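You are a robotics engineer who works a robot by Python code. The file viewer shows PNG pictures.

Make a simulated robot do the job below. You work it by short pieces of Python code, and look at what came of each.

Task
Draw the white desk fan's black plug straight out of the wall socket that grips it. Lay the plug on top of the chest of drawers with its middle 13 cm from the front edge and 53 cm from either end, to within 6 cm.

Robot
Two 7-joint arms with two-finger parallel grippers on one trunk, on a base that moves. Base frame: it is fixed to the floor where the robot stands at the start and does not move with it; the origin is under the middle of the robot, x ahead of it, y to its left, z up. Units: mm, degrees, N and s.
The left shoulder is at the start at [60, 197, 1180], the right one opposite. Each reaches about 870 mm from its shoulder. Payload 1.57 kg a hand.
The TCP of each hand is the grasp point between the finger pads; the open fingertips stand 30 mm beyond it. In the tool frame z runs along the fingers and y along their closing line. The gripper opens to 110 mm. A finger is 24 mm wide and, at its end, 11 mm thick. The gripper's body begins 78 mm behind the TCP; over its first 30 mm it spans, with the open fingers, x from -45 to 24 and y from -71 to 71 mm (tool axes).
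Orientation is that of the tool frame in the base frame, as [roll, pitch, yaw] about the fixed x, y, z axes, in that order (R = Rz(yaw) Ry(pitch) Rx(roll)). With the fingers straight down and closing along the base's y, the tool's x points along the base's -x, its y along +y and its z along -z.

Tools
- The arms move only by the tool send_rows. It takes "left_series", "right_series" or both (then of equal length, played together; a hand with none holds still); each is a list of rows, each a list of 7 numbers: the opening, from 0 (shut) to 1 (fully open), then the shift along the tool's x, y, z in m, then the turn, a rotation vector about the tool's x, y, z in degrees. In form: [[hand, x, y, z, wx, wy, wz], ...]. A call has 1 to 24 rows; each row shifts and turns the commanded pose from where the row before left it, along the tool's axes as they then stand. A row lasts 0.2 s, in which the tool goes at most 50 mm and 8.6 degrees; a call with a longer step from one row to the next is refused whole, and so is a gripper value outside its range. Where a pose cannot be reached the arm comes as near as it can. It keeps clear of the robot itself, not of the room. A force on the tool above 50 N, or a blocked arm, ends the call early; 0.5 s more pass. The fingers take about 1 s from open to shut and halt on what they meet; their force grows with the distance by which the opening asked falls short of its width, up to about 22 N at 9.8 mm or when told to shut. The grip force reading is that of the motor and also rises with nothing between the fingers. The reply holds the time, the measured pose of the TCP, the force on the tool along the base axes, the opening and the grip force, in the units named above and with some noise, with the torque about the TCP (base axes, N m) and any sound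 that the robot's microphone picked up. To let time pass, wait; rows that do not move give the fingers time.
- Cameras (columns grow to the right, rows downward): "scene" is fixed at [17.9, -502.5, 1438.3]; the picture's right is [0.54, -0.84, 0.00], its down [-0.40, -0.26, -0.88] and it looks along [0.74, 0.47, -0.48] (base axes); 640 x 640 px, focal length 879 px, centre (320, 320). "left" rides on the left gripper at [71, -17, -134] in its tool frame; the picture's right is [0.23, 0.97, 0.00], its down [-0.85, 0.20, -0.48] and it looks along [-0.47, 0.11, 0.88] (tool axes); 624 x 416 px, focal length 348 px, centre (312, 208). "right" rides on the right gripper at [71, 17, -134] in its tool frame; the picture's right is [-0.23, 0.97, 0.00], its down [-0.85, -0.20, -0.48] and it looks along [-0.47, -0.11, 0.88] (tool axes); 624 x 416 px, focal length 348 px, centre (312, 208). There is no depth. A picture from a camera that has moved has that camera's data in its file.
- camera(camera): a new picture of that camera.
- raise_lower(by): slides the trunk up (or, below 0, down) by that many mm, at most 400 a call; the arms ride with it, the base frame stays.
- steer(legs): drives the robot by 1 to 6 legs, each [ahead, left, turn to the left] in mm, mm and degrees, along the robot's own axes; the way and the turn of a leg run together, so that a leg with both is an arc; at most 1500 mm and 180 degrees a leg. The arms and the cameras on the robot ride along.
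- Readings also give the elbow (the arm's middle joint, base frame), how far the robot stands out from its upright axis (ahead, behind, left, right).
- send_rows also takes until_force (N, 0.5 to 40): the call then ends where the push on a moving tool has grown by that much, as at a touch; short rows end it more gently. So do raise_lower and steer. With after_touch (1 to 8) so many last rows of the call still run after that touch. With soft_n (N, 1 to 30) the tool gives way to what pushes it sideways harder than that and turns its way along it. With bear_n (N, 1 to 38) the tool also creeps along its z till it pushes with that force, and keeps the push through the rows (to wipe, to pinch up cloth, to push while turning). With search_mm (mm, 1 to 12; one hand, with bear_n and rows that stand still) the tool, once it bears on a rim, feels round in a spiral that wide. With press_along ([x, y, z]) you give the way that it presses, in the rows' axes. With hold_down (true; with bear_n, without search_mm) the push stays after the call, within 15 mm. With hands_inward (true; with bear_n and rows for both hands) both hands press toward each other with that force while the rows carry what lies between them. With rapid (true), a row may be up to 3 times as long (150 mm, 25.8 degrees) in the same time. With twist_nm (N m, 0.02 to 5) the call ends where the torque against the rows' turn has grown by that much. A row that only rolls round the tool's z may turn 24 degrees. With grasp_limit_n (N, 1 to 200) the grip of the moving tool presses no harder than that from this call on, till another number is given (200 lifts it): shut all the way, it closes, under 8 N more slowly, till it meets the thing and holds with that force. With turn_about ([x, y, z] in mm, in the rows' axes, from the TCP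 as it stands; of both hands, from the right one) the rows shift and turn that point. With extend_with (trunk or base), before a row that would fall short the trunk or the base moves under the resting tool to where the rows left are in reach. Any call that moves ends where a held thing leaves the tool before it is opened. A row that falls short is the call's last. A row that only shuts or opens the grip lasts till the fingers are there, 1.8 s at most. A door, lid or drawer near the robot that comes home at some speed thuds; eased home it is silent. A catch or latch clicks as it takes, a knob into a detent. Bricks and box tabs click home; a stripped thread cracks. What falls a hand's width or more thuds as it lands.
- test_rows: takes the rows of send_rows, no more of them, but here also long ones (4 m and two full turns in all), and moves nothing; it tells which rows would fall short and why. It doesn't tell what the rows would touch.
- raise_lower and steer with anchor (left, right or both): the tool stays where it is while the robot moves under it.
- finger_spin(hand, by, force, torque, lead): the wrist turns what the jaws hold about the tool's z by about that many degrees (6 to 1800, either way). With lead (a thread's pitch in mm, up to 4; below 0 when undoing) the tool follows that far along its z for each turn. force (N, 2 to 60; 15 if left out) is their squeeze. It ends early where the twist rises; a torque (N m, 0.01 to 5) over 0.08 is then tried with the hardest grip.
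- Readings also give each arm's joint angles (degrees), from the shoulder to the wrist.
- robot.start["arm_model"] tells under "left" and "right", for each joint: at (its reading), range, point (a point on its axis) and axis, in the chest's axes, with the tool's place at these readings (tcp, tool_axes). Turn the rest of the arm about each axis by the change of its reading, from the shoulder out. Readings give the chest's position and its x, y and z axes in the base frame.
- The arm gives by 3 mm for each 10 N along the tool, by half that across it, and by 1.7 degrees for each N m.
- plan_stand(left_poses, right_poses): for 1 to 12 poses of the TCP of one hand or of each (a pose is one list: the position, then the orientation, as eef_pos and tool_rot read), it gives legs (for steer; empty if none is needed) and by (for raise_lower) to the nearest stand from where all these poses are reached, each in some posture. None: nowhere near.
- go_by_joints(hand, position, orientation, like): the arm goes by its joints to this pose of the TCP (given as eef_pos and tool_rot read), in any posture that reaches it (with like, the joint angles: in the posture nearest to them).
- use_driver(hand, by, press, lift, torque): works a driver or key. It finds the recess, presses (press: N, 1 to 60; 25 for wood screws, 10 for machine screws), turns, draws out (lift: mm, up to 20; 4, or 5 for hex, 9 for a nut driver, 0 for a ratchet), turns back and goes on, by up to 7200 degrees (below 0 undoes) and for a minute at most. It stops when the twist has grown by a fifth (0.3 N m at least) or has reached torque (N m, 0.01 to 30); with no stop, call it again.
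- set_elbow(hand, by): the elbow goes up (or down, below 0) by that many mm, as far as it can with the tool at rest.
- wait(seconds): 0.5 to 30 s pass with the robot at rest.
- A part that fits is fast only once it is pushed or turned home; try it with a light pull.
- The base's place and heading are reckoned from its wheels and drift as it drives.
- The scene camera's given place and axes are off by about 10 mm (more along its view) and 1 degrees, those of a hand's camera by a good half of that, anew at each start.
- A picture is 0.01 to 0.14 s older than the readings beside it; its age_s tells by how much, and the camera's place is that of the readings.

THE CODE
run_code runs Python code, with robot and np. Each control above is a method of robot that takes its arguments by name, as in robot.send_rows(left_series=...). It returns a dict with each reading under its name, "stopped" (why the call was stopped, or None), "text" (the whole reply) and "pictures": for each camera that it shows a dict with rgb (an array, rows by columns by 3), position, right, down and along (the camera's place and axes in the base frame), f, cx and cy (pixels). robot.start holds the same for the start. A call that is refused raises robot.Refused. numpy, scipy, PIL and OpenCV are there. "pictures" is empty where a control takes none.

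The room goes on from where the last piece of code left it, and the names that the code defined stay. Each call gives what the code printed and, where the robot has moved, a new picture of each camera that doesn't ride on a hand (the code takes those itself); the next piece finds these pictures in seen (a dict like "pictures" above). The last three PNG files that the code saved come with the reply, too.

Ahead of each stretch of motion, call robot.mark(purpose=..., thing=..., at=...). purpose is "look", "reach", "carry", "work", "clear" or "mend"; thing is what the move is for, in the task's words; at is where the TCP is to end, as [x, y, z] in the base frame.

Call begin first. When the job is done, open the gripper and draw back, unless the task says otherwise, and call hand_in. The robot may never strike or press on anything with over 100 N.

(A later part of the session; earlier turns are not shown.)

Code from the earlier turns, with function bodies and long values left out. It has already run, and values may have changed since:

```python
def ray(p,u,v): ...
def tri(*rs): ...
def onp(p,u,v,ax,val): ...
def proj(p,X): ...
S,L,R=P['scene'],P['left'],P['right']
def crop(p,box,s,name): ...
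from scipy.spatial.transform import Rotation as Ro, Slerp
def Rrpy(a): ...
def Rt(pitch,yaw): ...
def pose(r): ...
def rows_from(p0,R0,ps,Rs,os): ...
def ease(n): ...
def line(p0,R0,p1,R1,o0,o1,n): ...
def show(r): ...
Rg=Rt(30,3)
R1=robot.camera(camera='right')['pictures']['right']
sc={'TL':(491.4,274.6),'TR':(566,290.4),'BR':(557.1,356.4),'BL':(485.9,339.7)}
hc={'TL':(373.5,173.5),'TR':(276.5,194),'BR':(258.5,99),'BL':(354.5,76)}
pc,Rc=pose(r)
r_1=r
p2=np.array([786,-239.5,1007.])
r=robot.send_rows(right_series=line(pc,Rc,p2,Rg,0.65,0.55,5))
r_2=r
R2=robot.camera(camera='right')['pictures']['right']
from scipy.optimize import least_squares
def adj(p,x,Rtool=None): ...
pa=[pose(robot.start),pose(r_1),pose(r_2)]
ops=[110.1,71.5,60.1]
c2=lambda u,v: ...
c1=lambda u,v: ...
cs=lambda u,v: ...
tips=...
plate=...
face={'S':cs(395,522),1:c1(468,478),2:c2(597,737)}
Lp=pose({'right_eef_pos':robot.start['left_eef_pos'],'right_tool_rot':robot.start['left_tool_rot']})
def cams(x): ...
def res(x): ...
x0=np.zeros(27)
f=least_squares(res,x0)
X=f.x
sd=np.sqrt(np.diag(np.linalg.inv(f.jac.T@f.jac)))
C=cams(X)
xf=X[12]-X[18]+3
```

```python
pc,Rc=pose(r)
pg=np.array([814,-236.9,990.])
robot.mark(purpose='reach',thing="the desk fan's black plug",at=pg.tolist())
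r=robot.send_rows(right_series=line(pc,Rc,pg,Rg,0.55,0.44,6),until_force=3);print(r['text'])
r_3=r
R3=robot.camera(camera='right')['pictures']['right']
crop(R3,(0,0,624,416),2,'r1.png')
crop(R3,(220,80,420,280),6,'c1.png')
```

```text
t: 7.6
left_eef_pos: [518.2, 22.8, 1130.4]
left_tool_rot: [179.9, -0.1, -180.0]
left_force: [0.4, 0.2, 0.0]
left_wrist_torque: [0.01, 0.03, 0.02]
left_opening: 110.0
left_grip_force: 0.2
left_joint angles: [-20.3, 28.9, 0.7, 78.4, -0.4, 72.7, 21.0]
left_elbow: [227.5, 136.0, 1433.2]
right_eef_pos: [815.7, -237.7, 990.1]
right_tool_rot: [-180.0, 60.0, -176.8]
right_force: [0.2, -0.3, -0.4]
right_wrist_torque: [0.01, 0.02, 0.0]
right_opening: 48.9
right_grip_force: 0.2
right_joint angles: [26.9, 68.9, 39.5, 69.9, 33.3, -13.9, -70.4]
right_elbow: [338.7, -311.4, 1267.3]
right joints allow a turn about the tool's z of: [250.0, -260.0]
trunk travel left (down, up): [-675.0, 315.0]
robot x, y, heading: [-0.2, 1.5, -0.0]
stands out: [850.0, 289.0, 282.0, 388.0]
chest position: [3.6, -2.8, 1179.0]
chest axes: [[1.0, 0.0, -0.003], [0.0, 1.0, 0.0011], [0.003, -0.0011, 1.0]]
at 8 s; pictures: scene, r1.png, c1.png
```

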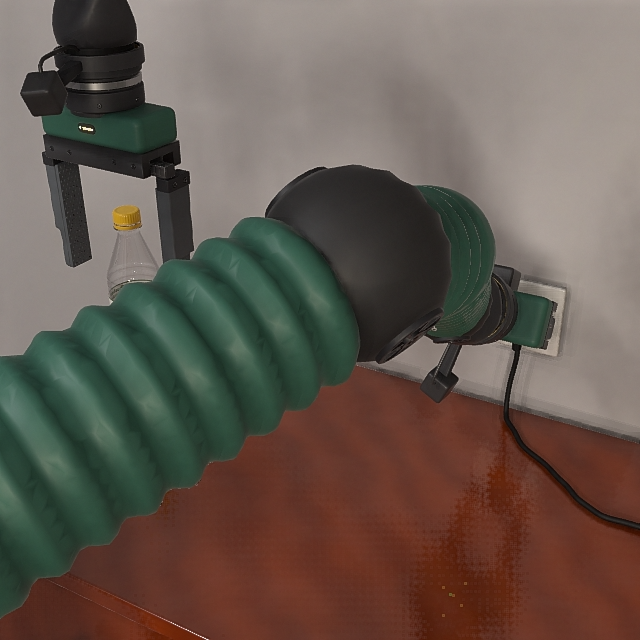

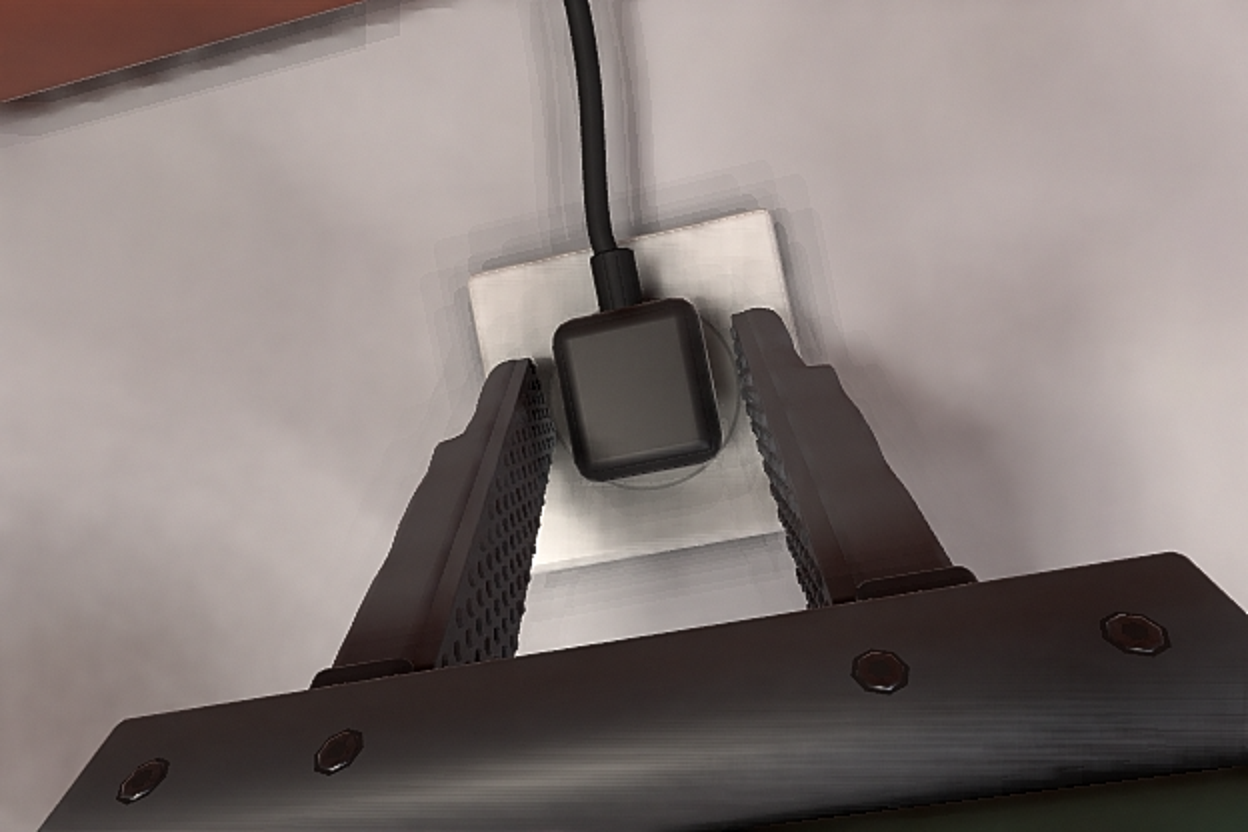

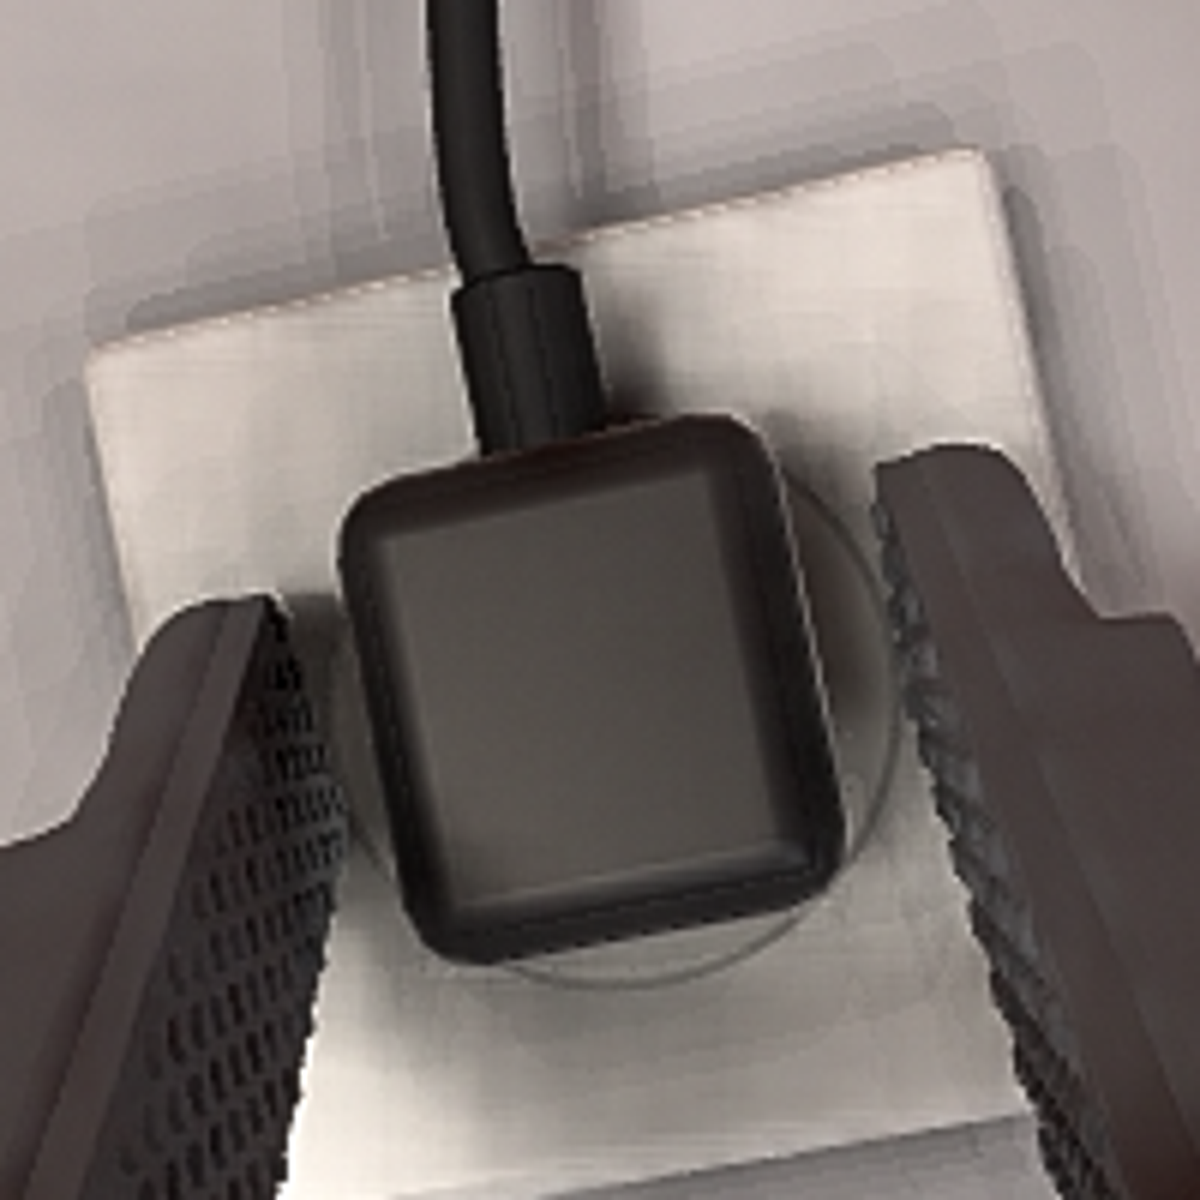

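```python
c3=lambda u,v:(220+u/6,80+v/6)
pa.append(pose(r_3));ops.append(48.9)
tips.append({(12,-1):c3(268,594),(-12,-1):c3(347,820),(12,1):c3(876,466)})
plate[3]={(-1,-1):c3(83,352),(1,-1):c3(986,145)}
face[3]=c3(585,690)
RR_=[R,R1,R2,R3]
def cams(x):
    C={'S':adj(S,x[6:12]),0:adj(R,x[:6],pa[0][1])}
    for i in(1,2,3):
        j=22+6*(i-1);C[i]=adj(RR_[i],x[:6]+x[j:j+6],pa[i][1])
    return C
def res(x):
    C=cams(x);e=[]
    for i in range(4):
        cc=adj(RR_[i],x[:6],pa[i][1])
        for (sx,sy),uv in tips[i].items():
            e+=list((proj(cc,pa[i][0]+pa[i][1].apply([np.sign(sx)*x[21],sy*(ops[i]/2+x[20]),30]))-uv)/1.0)
    c=x[12:15];Y=Ro.from_euler('z',x[15],degrees=True)
    for k in plate:
        for (sy,sz),uv in plate[k].items():
            e+=list((proj(C[k],c+Y.apply([0,sy*x[16]/2,sz*x[17]/2]))-uv)/0.5)
        e+=list((proj(C[k],c+Y.apply([-x[18],0,x[19]]))-face[k])/0.7)
    for (pp,RR),obs in((pa[0],{(12,1):(243,533),(-12,1):(266,514)}),(Lp,{(12,1):(73.5,267),(-12,1):(92,259)})):
        for (sx,sy),uv in obs.items(): e+=list((proj(C['S'],pp+RR.apply([sx,sy*55,30]))-uv)/3)
    e+=list(x[:3]/4)+list(x[3:6]/0.5)+list(x[6:9]/8)+list(x[9:12]/0.8)+[(x[15]-3)/1.0,x[20]/0.7,(x[21]-12)/2]+list(x[22:40]/np.tile([.5,.5,.5,.1,.1,.1],3))
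    return np.array(e)
x0=np.zeros(40);x0[12:22]=[860,-235,978,3,85,85,24,0,0,12]
f=least_squares(res,x0);X=f.x
sd=np.sqrt(np.diag(np.linalg.inv(f.jac.T@f.jac)))
print('hand',X[:6],'scene',X[6:12]);print('plate',X[12:22],sd[12:22]);print(f.fun)
C=cams(X)
for z in (845,850,855,860): print(z,onp(C[3],0,51,2,z),onp(C[2],230,1,2,z),onp(C[1],0,69,2,z),onp(C['S'],462,394,2,z),onp(C['S'],639,442,2,z))
for z in (845,850,855,860): print(z,onp(C[0],8.5,249,2,z),onp(C[0],300,175,2,z),onp(C[0],623,87,2,z),onp(C['S'],0,542,2,z),onp(C['S'],208,639,2,z),onp(L,566,6,2,z))
```

```text
hand [ 2.77 -1.54  4.7   0.16  0.37  0.04] scene [-4.94 -2.23 -1.48  0.55  0.38 -0.2 ]
plate [ 849.4  -235.44  979.2     3.02   81.99   82.01   24.72    0.23    0.69
   11.29] [2.58 0.47 0.6  0.39 0.63 0.6  1.64 0.43 0.36 0.21]
[-0.   -2.96 -0.18 -3.9  -1.51 -3.66  0.21  2.4   0.11  2.22  1.2   2.03
  0.   -0.21 -0.01 -0.75  0.22 -0.97  0.57  1.82 -0.13  2.41 -0.57  1.36
  0.42  0.33 -0.26 -0.73 -0.64  0.32 -0.1  -0.45  0.95  0.78  1.32  0.53
 -0.56 -0.07  0.04 -0.53 -0.36  0.22 -0.74  0.28 -0.55 -0.59  0.45  0.09
 -0.21  0.16  0.08 -0.75 -0.03  0.47 -0.18 -0.43  0.64  0.66 -0.3   0.93
  0.19 -0.74 -0.26  0.05 -0.06 -0.38  0.69 -0.39  1.18  0.31  0.75  0.07
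 -0.62 -0.28 -0.19  0.69  0.48 -0.25  0.02  0.99 -0.36 -0.25 -0.19 -0.47
  0.15 -0.38  0.14  1.3  -0.12  0.93 -0.08  1.02  0.34 -1.06  0.38 -0.5
 -0.03 -0.63 -0.41]
845 [ 872.72 -418.9   845.  ] [ 866.53 -274.61  845.  ] [ 878.87 -522.91  845.  ] [ 863.34 -164.56  845.  ] [ 875.93 -373.52  845.  ]
850 [ 865.65 -412.48  850.  ] [ 859.41 -273.34  850.  ] [ 871.17 -515.74  850.  ] [ 856.15 -167.44  850.  ] [ 868.63 -374.63  850.  ]
855 [ 858.59 -406.05  855.  ] [ 852.29 -272.08  855.  ] [ 863.47 -508.57  855.  ] [ 848.97 -170.31  855.  ] [ 861.34 -375.73  855.  ]
860 [ 851.52 -399.62  860.  ] [ 845.18 -270.81  860.  ] [ 855.76 -501.41  860.  ] [ 841.78 -173.18  860.  ] [ 854.05 -376.84  860.  ]
845 [ 428.68 -788.36  845.  ] [ 412.21 -356.85  845.  ] [390.83  20.7  845.  ] [391.43 109.74 845.  ] [ 404.46 -136.96  845.  ] [376.03 260.48 845.  ]
850 [ 426.48 -782.39  850.  ] [ 410.21 -356.19  850.  ] [389.09  16.74 850.  ] [388.24 104.55 850.  ] [ 401.15 -140.07  850.  ] [376.88 257.43 850.  ]
855 [ 424.28 -776.43  855.  ] [ 408.21 -355.52  855.  ] [387.36  12.78 855.  ] [385.04  99.36 855.  ] [ 397.84 -143.18  855.  ] [377.74 254.38 855.  ]
860 [ 422.08 -770.47  860.  ] [ 406.21 -354.85  860.  ] [385.62   8.82 860.  ] [381.84  94.17 860.  ] [ 394.54 -146.28  860.  ] [378.59 251.34 860.  ]
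at 8 s; pictures: none, as the robot has not moved
```

```python
robot.mark(purpose='reach',thing="the desk fan's black plug",at=pg.tolist())
r=robot.send_rows(right_series=[[0,0,0,0,0,0,0]]);show(r)
r_4=r
R4=robot.camera(camera='right')['pictures']['right']
crop(R4,(220,80,420,280),6,'c1.png')
```

```text
{'stopped': None, 't': 9.3, 'right_eef_pos': [815.4, -237.9, 990.2], 'right_tool_rot': [179.7, 59.9, -177.0], 'right_force': [1.4, 2.4, -0.5], 'right_mean force': [-0.17, 1.06, 0.22], 'right_wrist_torque': [-0.03, -0.06, -0.01], 'right_opening': 35.2, 'right_grip_force': 21.6, 'right_joint angles': [27.0, 68.8, 39.5, 70.1, 33.3, -13.8, -70.3], 'right_elbow': [338.2, -314.1, 1266.4], "right joints allow a turn about the tool's z of": [250.0, -260.0], 'chest position': [3.7, -0.4, 1178.0]}
at 9 s; pictures: scene, c1.png
```

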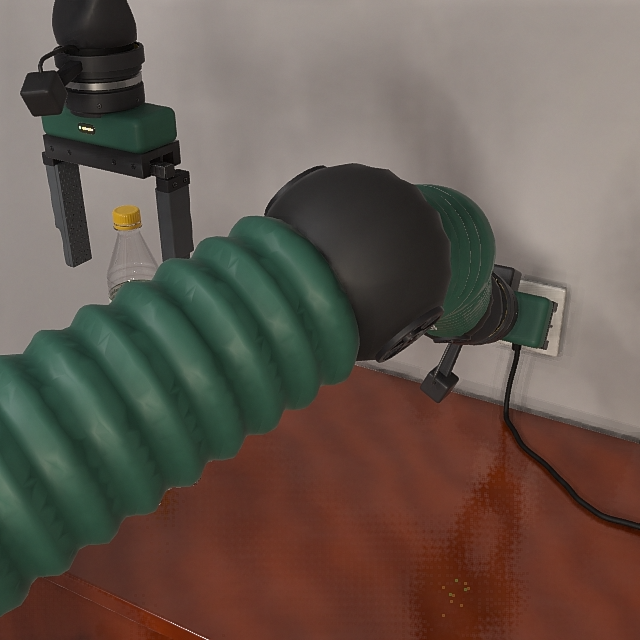

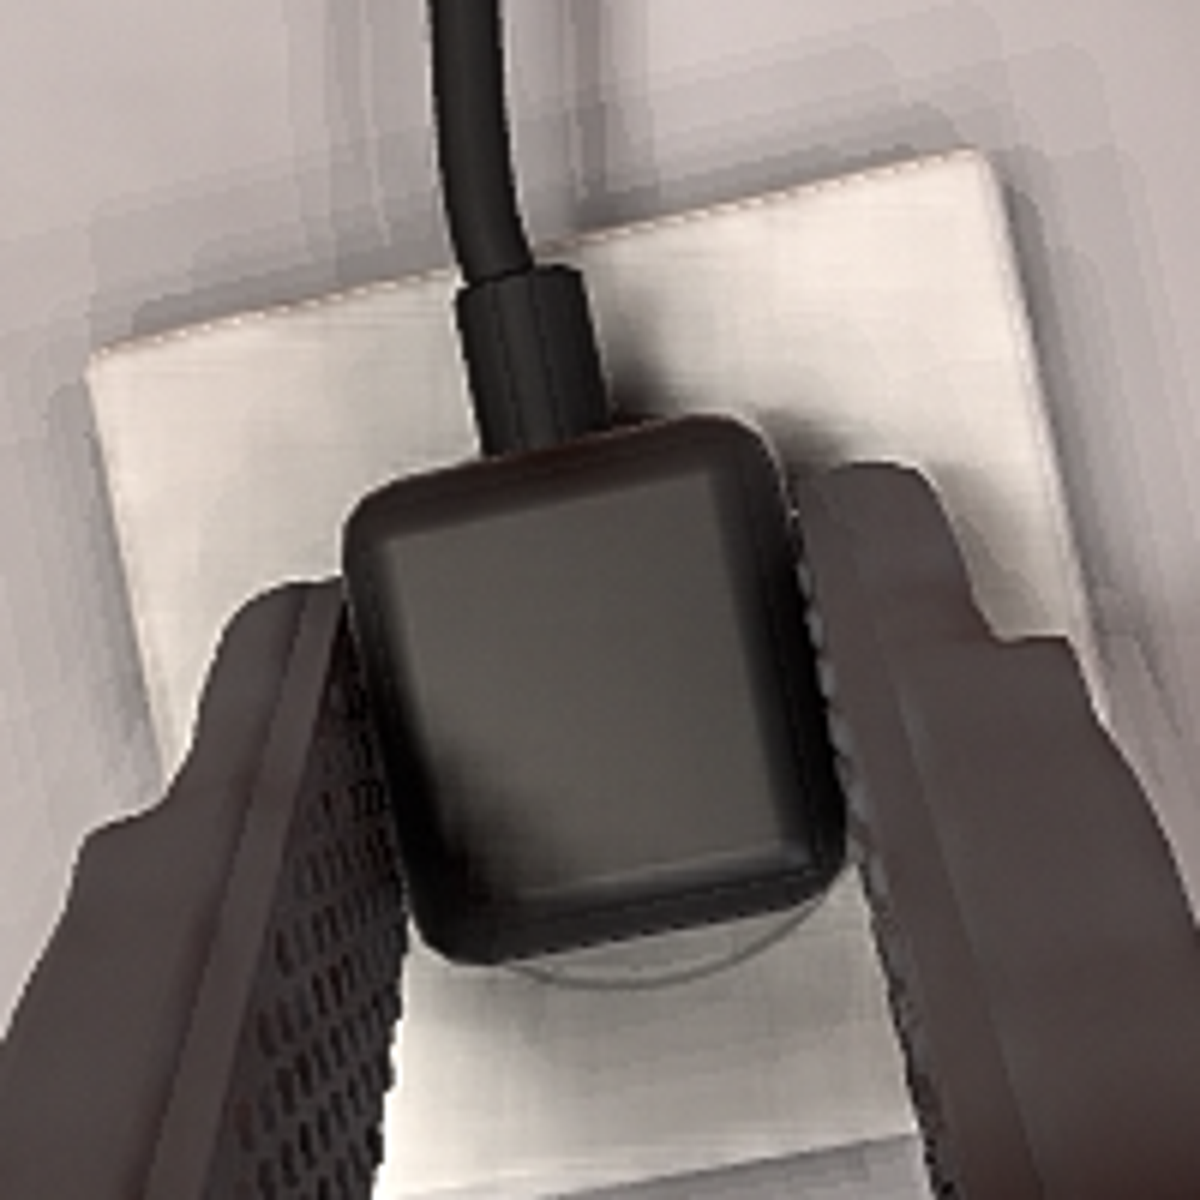

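```python
pc,Rc=pose(r)
nrm=np.array([np.cos(np.radians(3)),np.sin(np.radians(3)),0])
steps=np.cumsum([2,2,2,2,2,2,3,3,4,5,6,6,4,2])
robot.mark(purpose='work',thing="the desk fan's black plug",at=(pc-nrm*steps[-1]).tolist())
r=robot.send_rows(right_series=rows_from(pc,Rc,[pc-nrm*s for s in steps],[Rc]*len(steps),[0]*len(steps)));print(r['text'])
r_5=r
R5=robot.camera(camera='right')['pictures']['right']
crop(R5,(0,0,624,416),2,'r1.png')
crop(R5,(220,80,420,280),6,'c1.png')
```

```text
t: 12.8
left_eef_pos: [518.2, 22.8, 1130.4]
left_tool_rot: [179.9, -0.1, -180.0]
left_force: [0.2, -0.5, 1.4]
left_wrist_torque: [0.03, 0.01, 0.01]
left_opening: 110.0
left_grip_force: 0.0
left_joint angles: [-20.2, 28.9, 0.7, 78.4, -0.4, 72.7, 21.0]
left_elbow: [227.5, 136.0, 1433.2]
right_eef_pos: [771.0, -241.1, 990.8]
right_tool_rot: [179.6, 59.9, -177.0]
right_force: [0.1, -0.3, 0.0]
right_wrist_torque: [0.01, 0.0, 0.0]
right_opening: 35.2
right_grip_force: 21.5
right_joint angles: [36.0, 66.3, 46.7, 85.1, 24.5, -21.6, -66.4]
right_elbow: [312.9, -352.3, 1280.9]
right joints allow a turn about the tool's z of: [220.0, -240.0]
trunk travel left (down, up): [-675.0, 315.0]
robot x, y, heading: [-0.2, 1.5, -0.0]
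stands out: [804.0, 289.0, 282.0, 428.0]
chest position: [3.7, -2.5, 1178.1]
chest axes: [[1.0, 0.0, -0.003], [0.0, 1.0, 0.0012], [0.003, -0.0012, 1.0]]
heard: pop
at 13 s; pictures: scene, r1.png, c1.png
```

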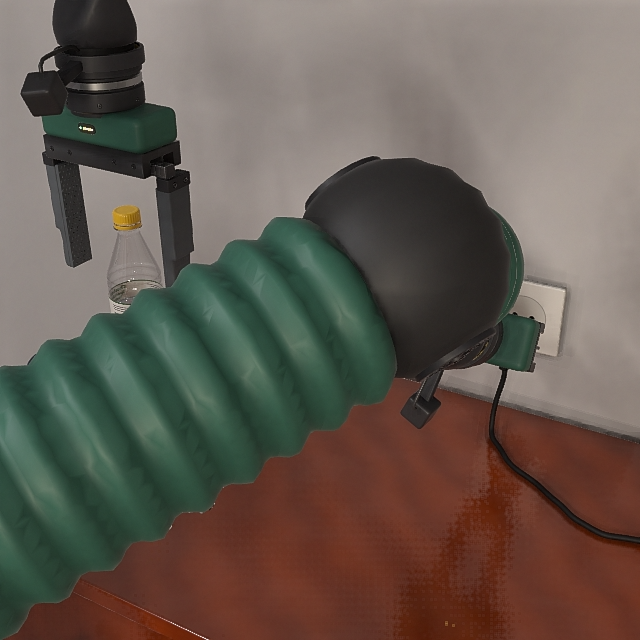

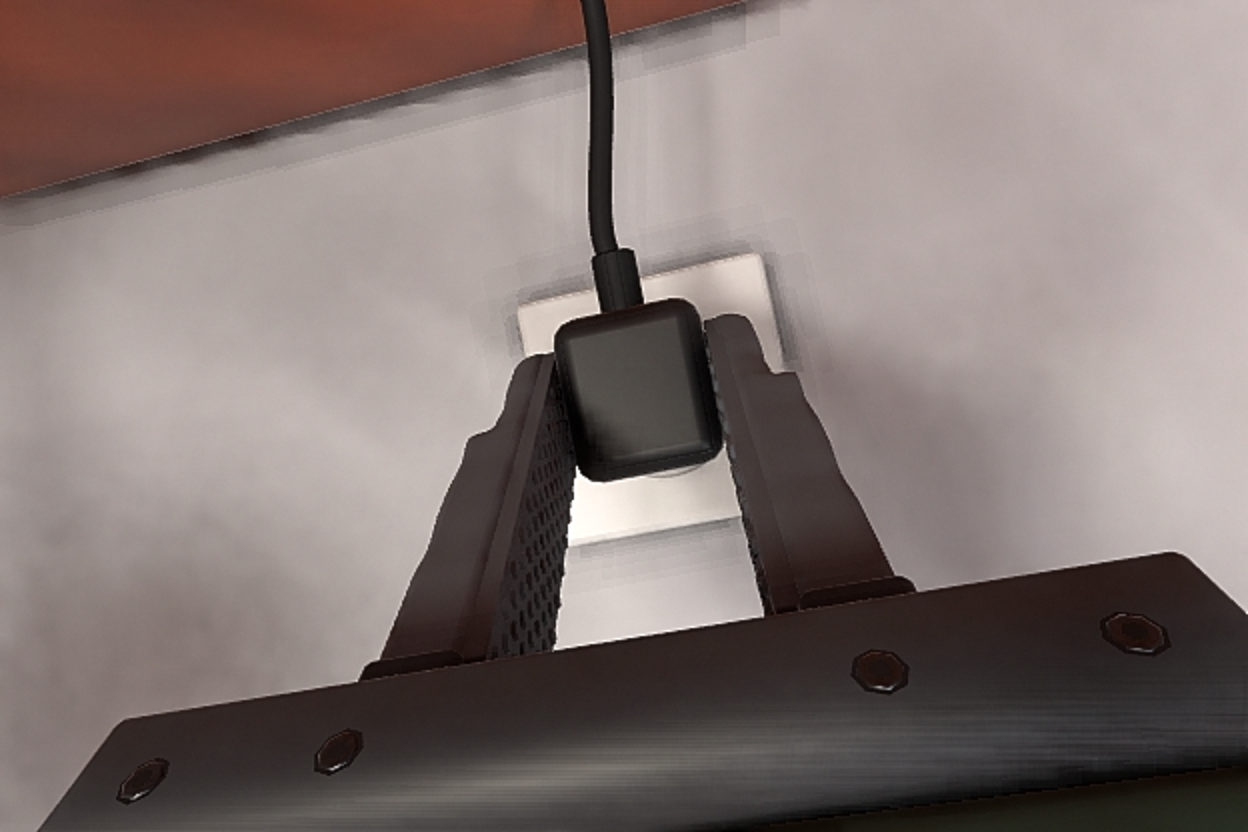

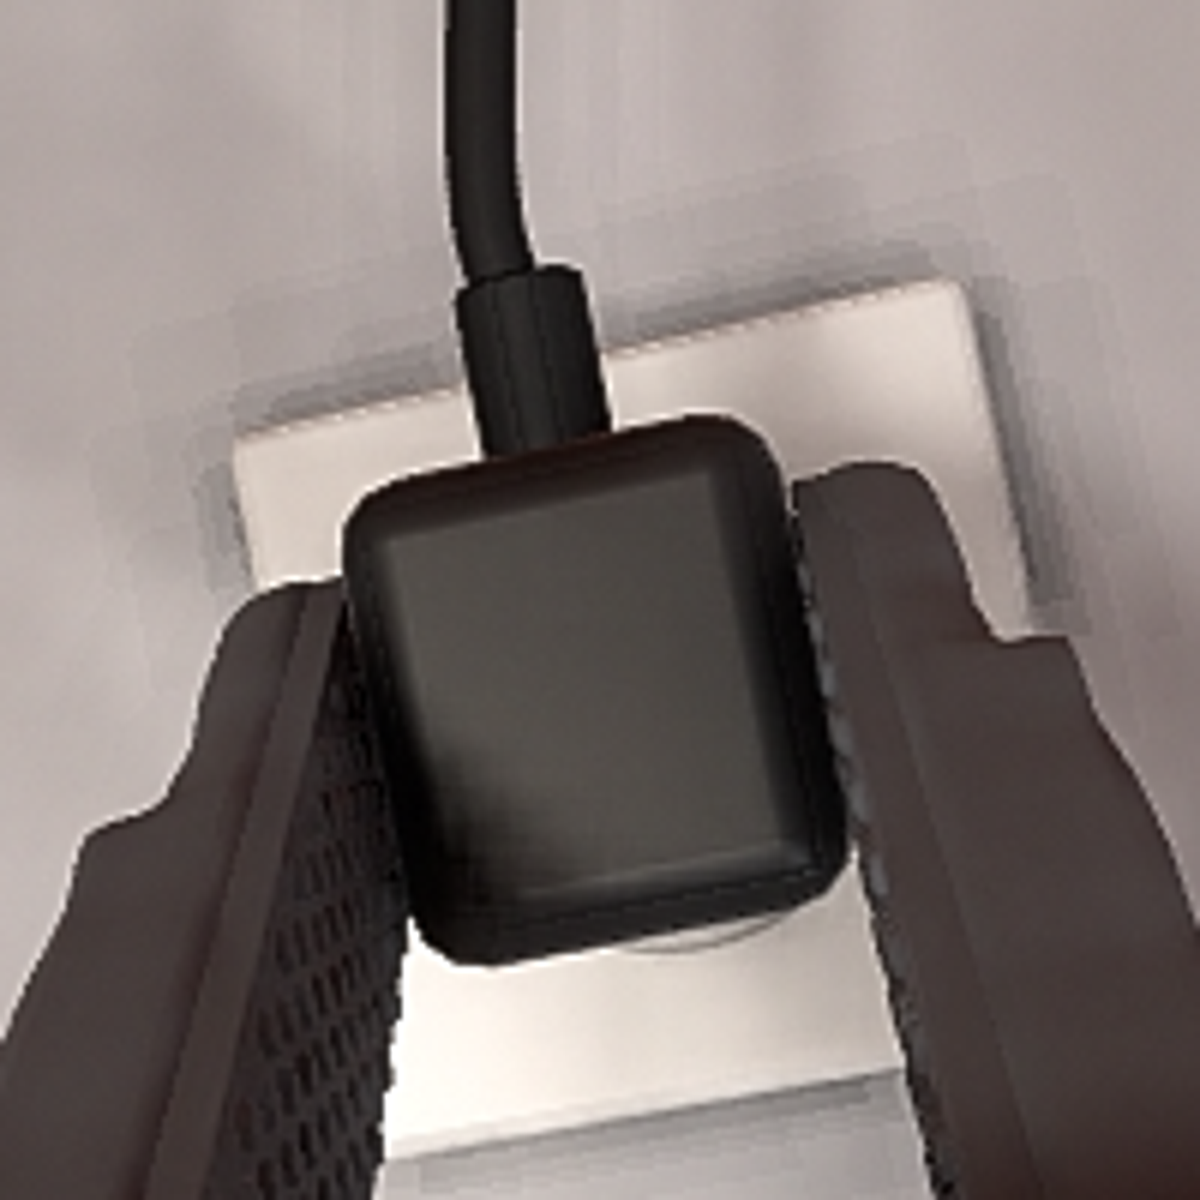

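```python
pc,Rc=pose(r)
Rp=Rt(88,68)
off=np.array([-1.7,0,24.])
tgt=np.array([531.5,-256,878.5])
pp=tgt-Rp.apply(off)
above=pp+[0,0,28]
print(pp,(Rc.inv()*Rp).magnitude()*180/np.pi,'cam',pp+Rp.apply([71,17,-134]))
n=15;s=ease(n);sl=Slerp([0,1],Ro.concatenate([Rc,Rp]))
ps=[np.r_[pc[:2]+(above-pc)[:2]*x,pc[2]+(above-pc)[2]*x**2] for x in s]
rows=rows_from(pc,Rc,ps,[sl(min(x,1)) for x in s],[0]*n)
t=robot.test_rows(right_series=rows+line(above,Rp,pp-[0,0,15],Rp,0,0,3));print(t['text'])
if 'every row is in reach' in t['text']:
    robot.mark(purpose='carry',thing="the desk fan's black plug",at=above.tolist())
    r=robot.send_rows(right_series=rows);print(r['text'])
    r_6=r
    R6=robot.camera(camera='right')['pictures']['right']
    crop(R6,(0,0,624,416),2,'r1.png')
```

```text
[ 530.55 -258.35  902.43] 84.71362683492872 cam [ 486.45 -322.11 1033.87]
every row is in reach
t: 16.3
left_eef_pos: [518.2, 23.3, 1130.3]
left_tool_rot: [179.9, -0.1, -180.0]
left_force: [-0.1, 0.1, -1.0]
left_wrist_torque: [0.01, 0.03, -0.01]
left_opening: 110.0
left_grip_force: 0.0
left_joint angles: [-20.3, 29.0, 0.7, 78.4, -0.4, 72.6, 21.0]
left_elbow: [227.5, 136.0, 1433.2]
right_eef_pos: [528.7, -255.8, 930.5]
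right_tool_rot: [-179.8, 2.1, -112.1]
right_force: [0.5, 1.4, 1.1]
right_wrist_torque: [0.02, -0.08, 0.03]
right_opening: 35.2
right_grip_force: 22.0
right_joint angles: [8.9, 42.5, 0.9, 96.2, 2.1, 40.4, -77.7]
right_elbow: [292.6, -234.3, 1386.8]
right joints allow a turn about the tool's z of: [260.0, -140.0]
trunk travel left (down, up): [-675.0, 315.0]
robot x, y, heading: [-0.2, 1.5, -0.0]
stands out: [589.0, 289.0, 283.0, 345.0]
chest position: [3.0, 0.6, 1179.0]
chest axes: [[1.0, 0.0, -0.0027], [0.0, 1.0, 0.0005], [0.0027, -0.0005, 1.0]]
at 16 s; pictures: scene, r1.png
```

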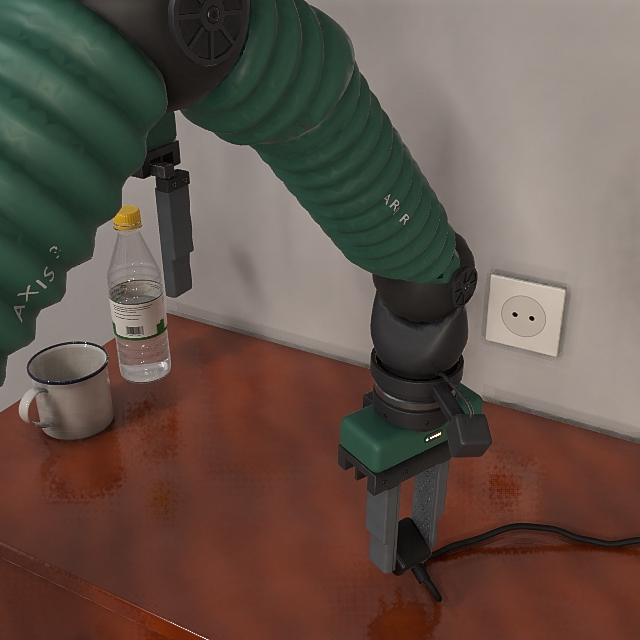

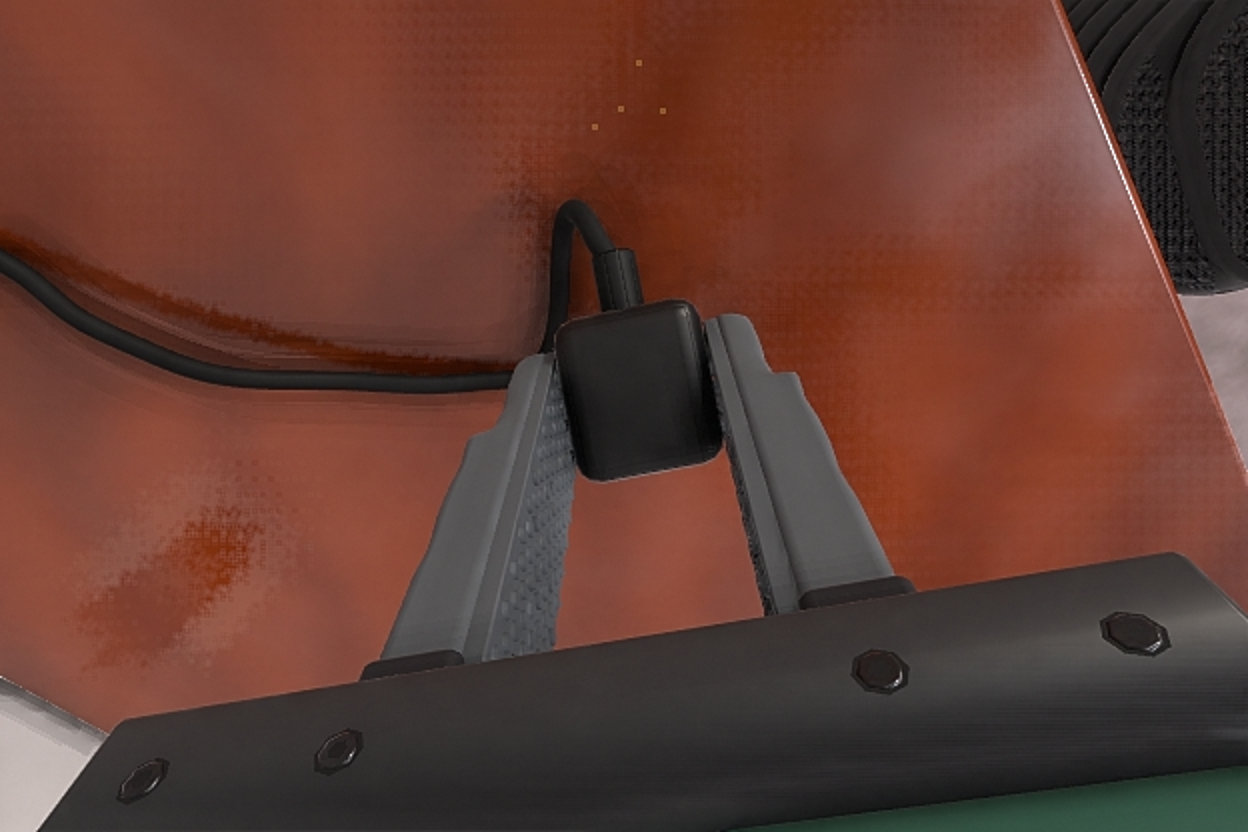

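```python
pc,Rc=pose(r)
C6=adj(R6,X[:6],Rc);S6=adj(seen['scene'],X[6:12])
print('plug',pc+Rc.apply(off),'pins',[pc+Rc.apply(off+31.5*np.array([-.5,0,.866])+[0,s*9.5,0]) for s in(-1,1)])
print('bend',tri(ray(C6,287,103),ray(S6,438,598)))
for uv in((281,130),(276,165),(255,190),(200,191),(120,188),(0,130)): print(uv,onp(C6,*uv,2,854))
for z in(845,850,855): print('edge',onp(C6,529,0,2,z),onp(C6,623,243,2,z))
crop(seen['scene'],(350,480,510,640),7,'c1.png')
```

```text
plug [ 529.75 -253.44  906.58] pins [array([ 544.94, -241.54,  879.93]), array([ 527.33, -234.39,  879.86])]
bend (array([ 522.34, -295.06,  874.14]), [1.3, 1.3])
(281, 130) [ 539.27 -282.61  854.  ]
(276, 165) [ 555.77 -266.54  854.  ]
(255, 190) [ 578.05 -260.56  854.  ]
(200, 191) [ 608.07 -280.92  854.  ]
(120, 188) [ 649.25 -312.8   854.  ]
(0, 130) [ 676.47 -379.78  854.  ]
edge [ 392.64 -260.78  845.  ] [385.17 -63.22 845.  ]
edge [ 394.86 -262.3   850.  ] [387.56 -69.38 850.  ]
edge [ 397.07 -263.81  855.  ] [389.95 -75.55 855.  ]
at 16 s; pictures: c1.png
```

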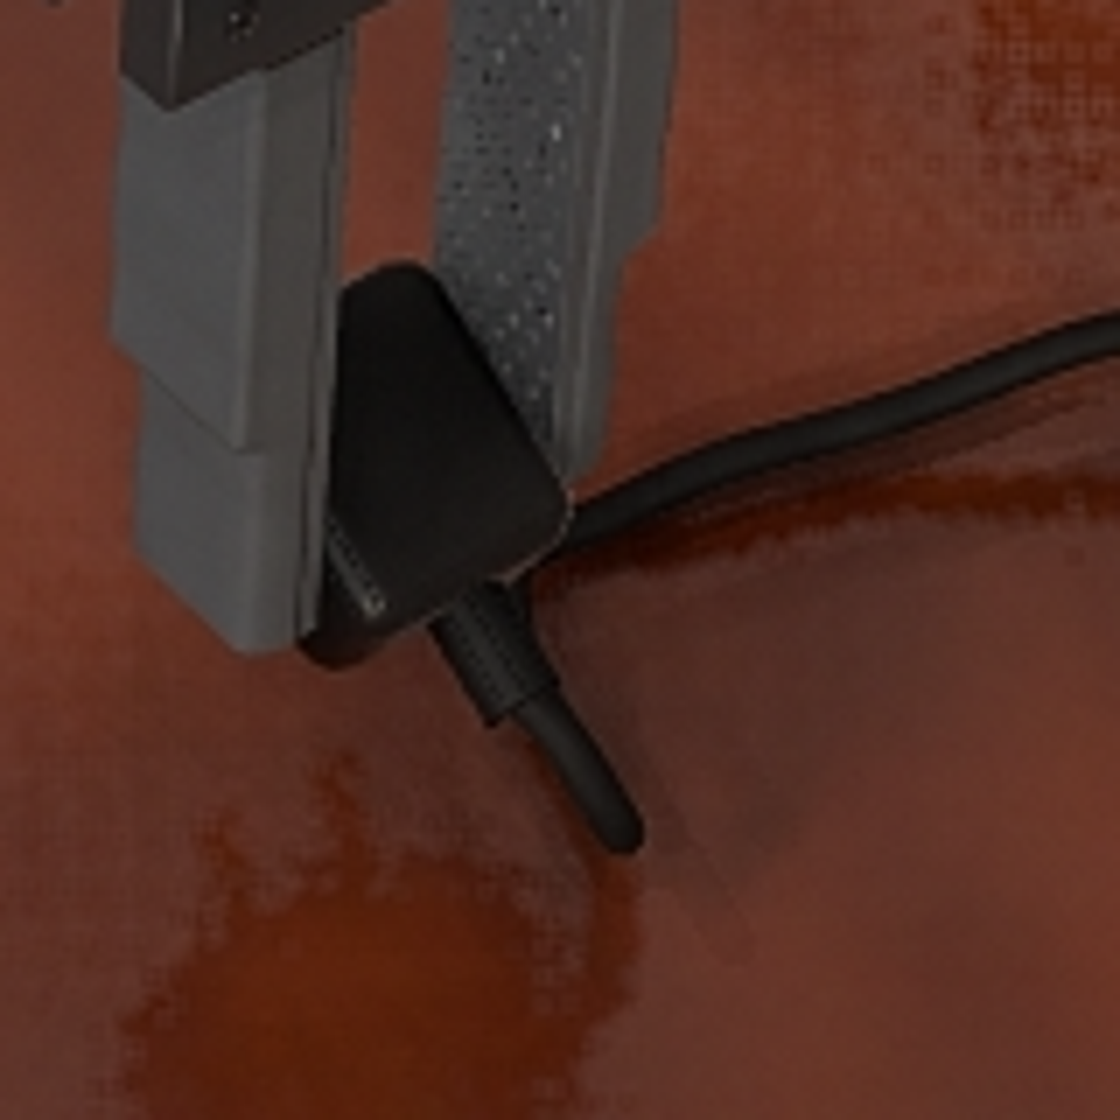

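```python
pc,Rc=pose(r)
d=[5,10,15,19,22,25,27,29,31,33,35,37,39,41]
ps=[pc+np.array([-3*min(x/22,1),0,-x]) for x in d]
robot.mark(purpose='carry',thing="the desk fan's black plug",at=[526,-256,902])
r=robot.send_rows(right_series=rows_from(pc,Rc,ps,[Rc]*len(d),[0]*len(d)),until_force=3);print(r['text'])
r_7=r
R7=robot.camera(camera='right')['pictures']['right']
crop(R7,(0,0,624,416),2,'r1.png')
S7=robot.camera(camera='scene')['pictures']['scene']
crop(S7,(350,480,510,640),7,'c1.png')
```

```text
t: 17.4
left_eef_pos: [518.2, 23.3, 1130.3]
left_tool_rot: [179.9, -0.1, -180.0]
left_force: [0.4, 0.7, -0.9]
left_wrist_torque: [0.01, 0.0, 0.0]
left_opening: 110.0
left_grip_force: 0.0
left_joint angles: [-20.2, 29.0, 0.7, 78.3, -0.4, 72.6, 21.0]
left_elbow: [227.5, 136.0, 1433.2]
right_eef_pos: [528.4, -257.6, 927.3]
right_tool_rot: [-179.9, 2.0, -112.2]
right_force: [1.7, 0.7, 2.1]
right_wrist_torque: [0.01, -0.07, 0.03]
right_opening: 35.2
right_grip_force: 21.8
right_joint angles: [8.9, 43.0, 1.0, 96.2, 2.1, 40.0, -77.6]
right_elbow: [293.8, -233.3, 1384.0]
right joints allow a turn about the tool's z of: [260.0, -140.0]
trunk travel left (down, up): [-675.0, 315.0]
robot x, y, heading: [-0.2, 1.5, -0.0]
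stands out: [589.0, 289.0, 283.0, 345.0]
chest position: [2.9, 0.5, 1179.0]
chest axes: [[1.0, 0.0, -0.0026], [0.0, 1.0, 0.0005], [0.0026, -0.0005, 1.0]]
stopped in row 3 (right hand): the force on the tool changed by as much as was asked; the commanded pose now lies on the row's line, as far along as the tool got
at 17 s; pictures: scene, r1.png, c1.png
```

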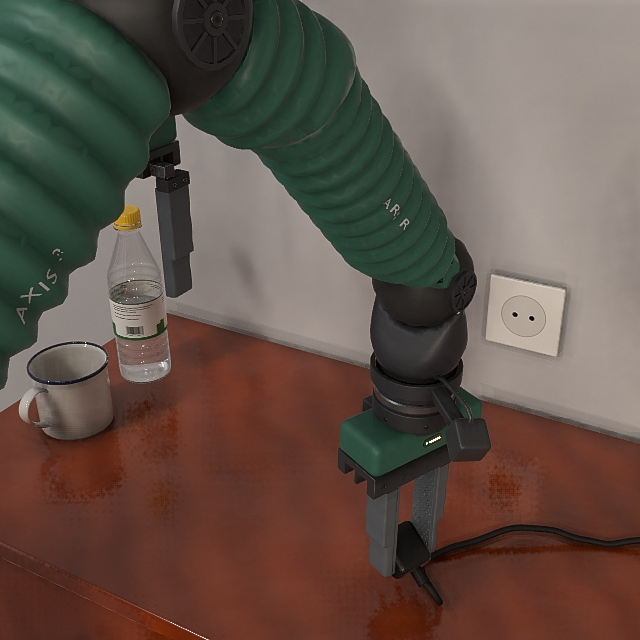

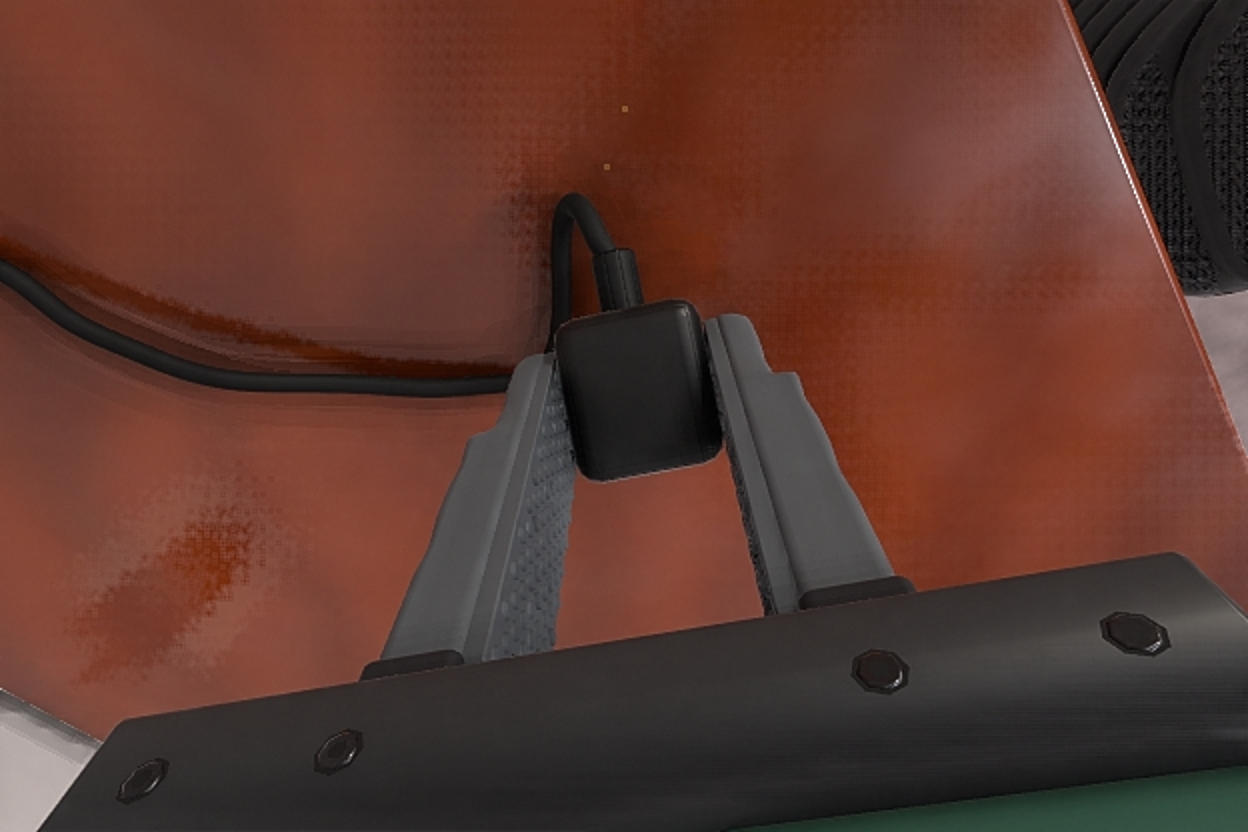

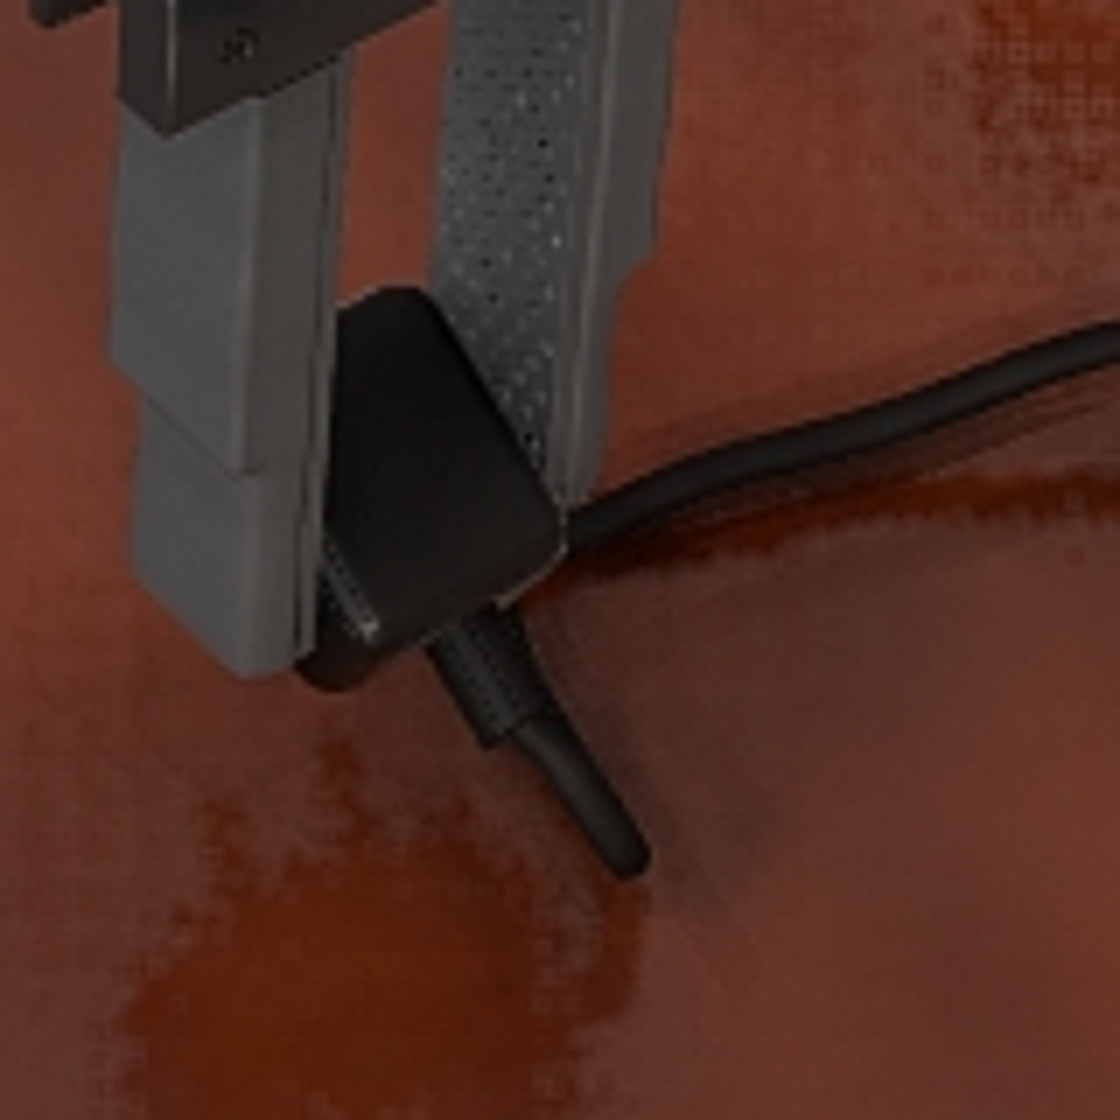

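```python
r=robot.wait(seconds=1.0);show(r)
```

```text
{'stopped': None, 't': 18.4, 'right_eef_pos': [528.4, -257.6, 927.4], 'right_tool_rot': [-179.9, 2.0, -112.2], 'right_force': [1.1, 1.2, 1.5], 'right_mean force': [0.63, 0.9, 2.07], 'right_wrist_torque': [-0.02, -0.07, 0.06], 'right_opening': 35.2, 'right_grip_force': 21.8, 'right_joint angles': [8.9, 43.0, 1.0, 96.3, 2.1, 39.9, -77.6], 'right_elbow': [293.8, -233.3, 1384.0], 'chest position': [2.9, 0.6, 1179.0]}
at 18 s; pictures: scene
```

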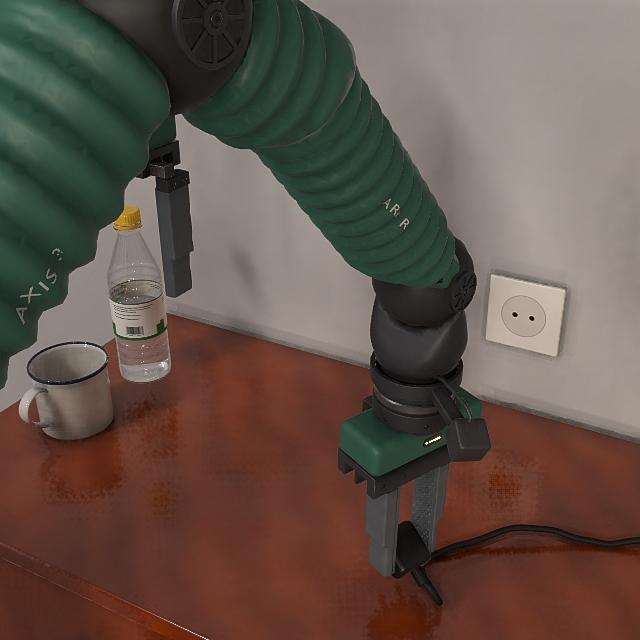

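```python
pc,Rc=pose(r)
d=[3,6,10,14,17,20,22,24,26,28,30,32,34,36]
fr=[min(x/20,1) for x in d]
ps=[pc+np.array([-6*a,3*a,-x]) for x,a in zip(d,fr)]
Rs=[Ro.from_euler('z',-22*a,degrees=True)*Rc for a in fr]
robot.mark(purpose='carry',thing="the desk fan's black plug",at=[522,-255,902])
r=robot.send_rows(right_series=rows_from(pc,Rc,ps,Rs,[0]*len(d)),until_force=5);show(r)
r_8=r
R8=robot.camera(camera='right')['pictures']['right']
crop(R8,(0,0,624,416),2,'r1.png')
S8=robot.camera(camera='scene')['pictures']['scene']
crop(S8,(330,480,490,640),7,'c1.png')
```

```text
{'stopped': "stopped in row 7 (right hand): the force on the tool changed by as much as was asked; the commanded pose now lies on the row's line, as far along as the tool got", 't': 20.3, 'right_eef_pos': [526.0, -250.8, 912.5], 'right_tool_rot': [-178.5, 2.2, -132.1], 'right_force': [2.1, 0.3, 5.1], 'right_wrist_torque': [-0.11, -0.11, 0.11], 'right_opening': 35.2, 'right_grip_force': 22.2, 'right_joint angles': [4.2, 43.7, -4.0, 98.7, 6.6, 35.4, -60.4], 'right_elbow': [302.1, -217.2, 1379.4], "right joints allow a turn about the tool's z of": [230.0, -160.0], 'chest position': [2.8, 1.1, 1179.0]}
at 20 s; pictures: scene, r1.png, c1.png
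```

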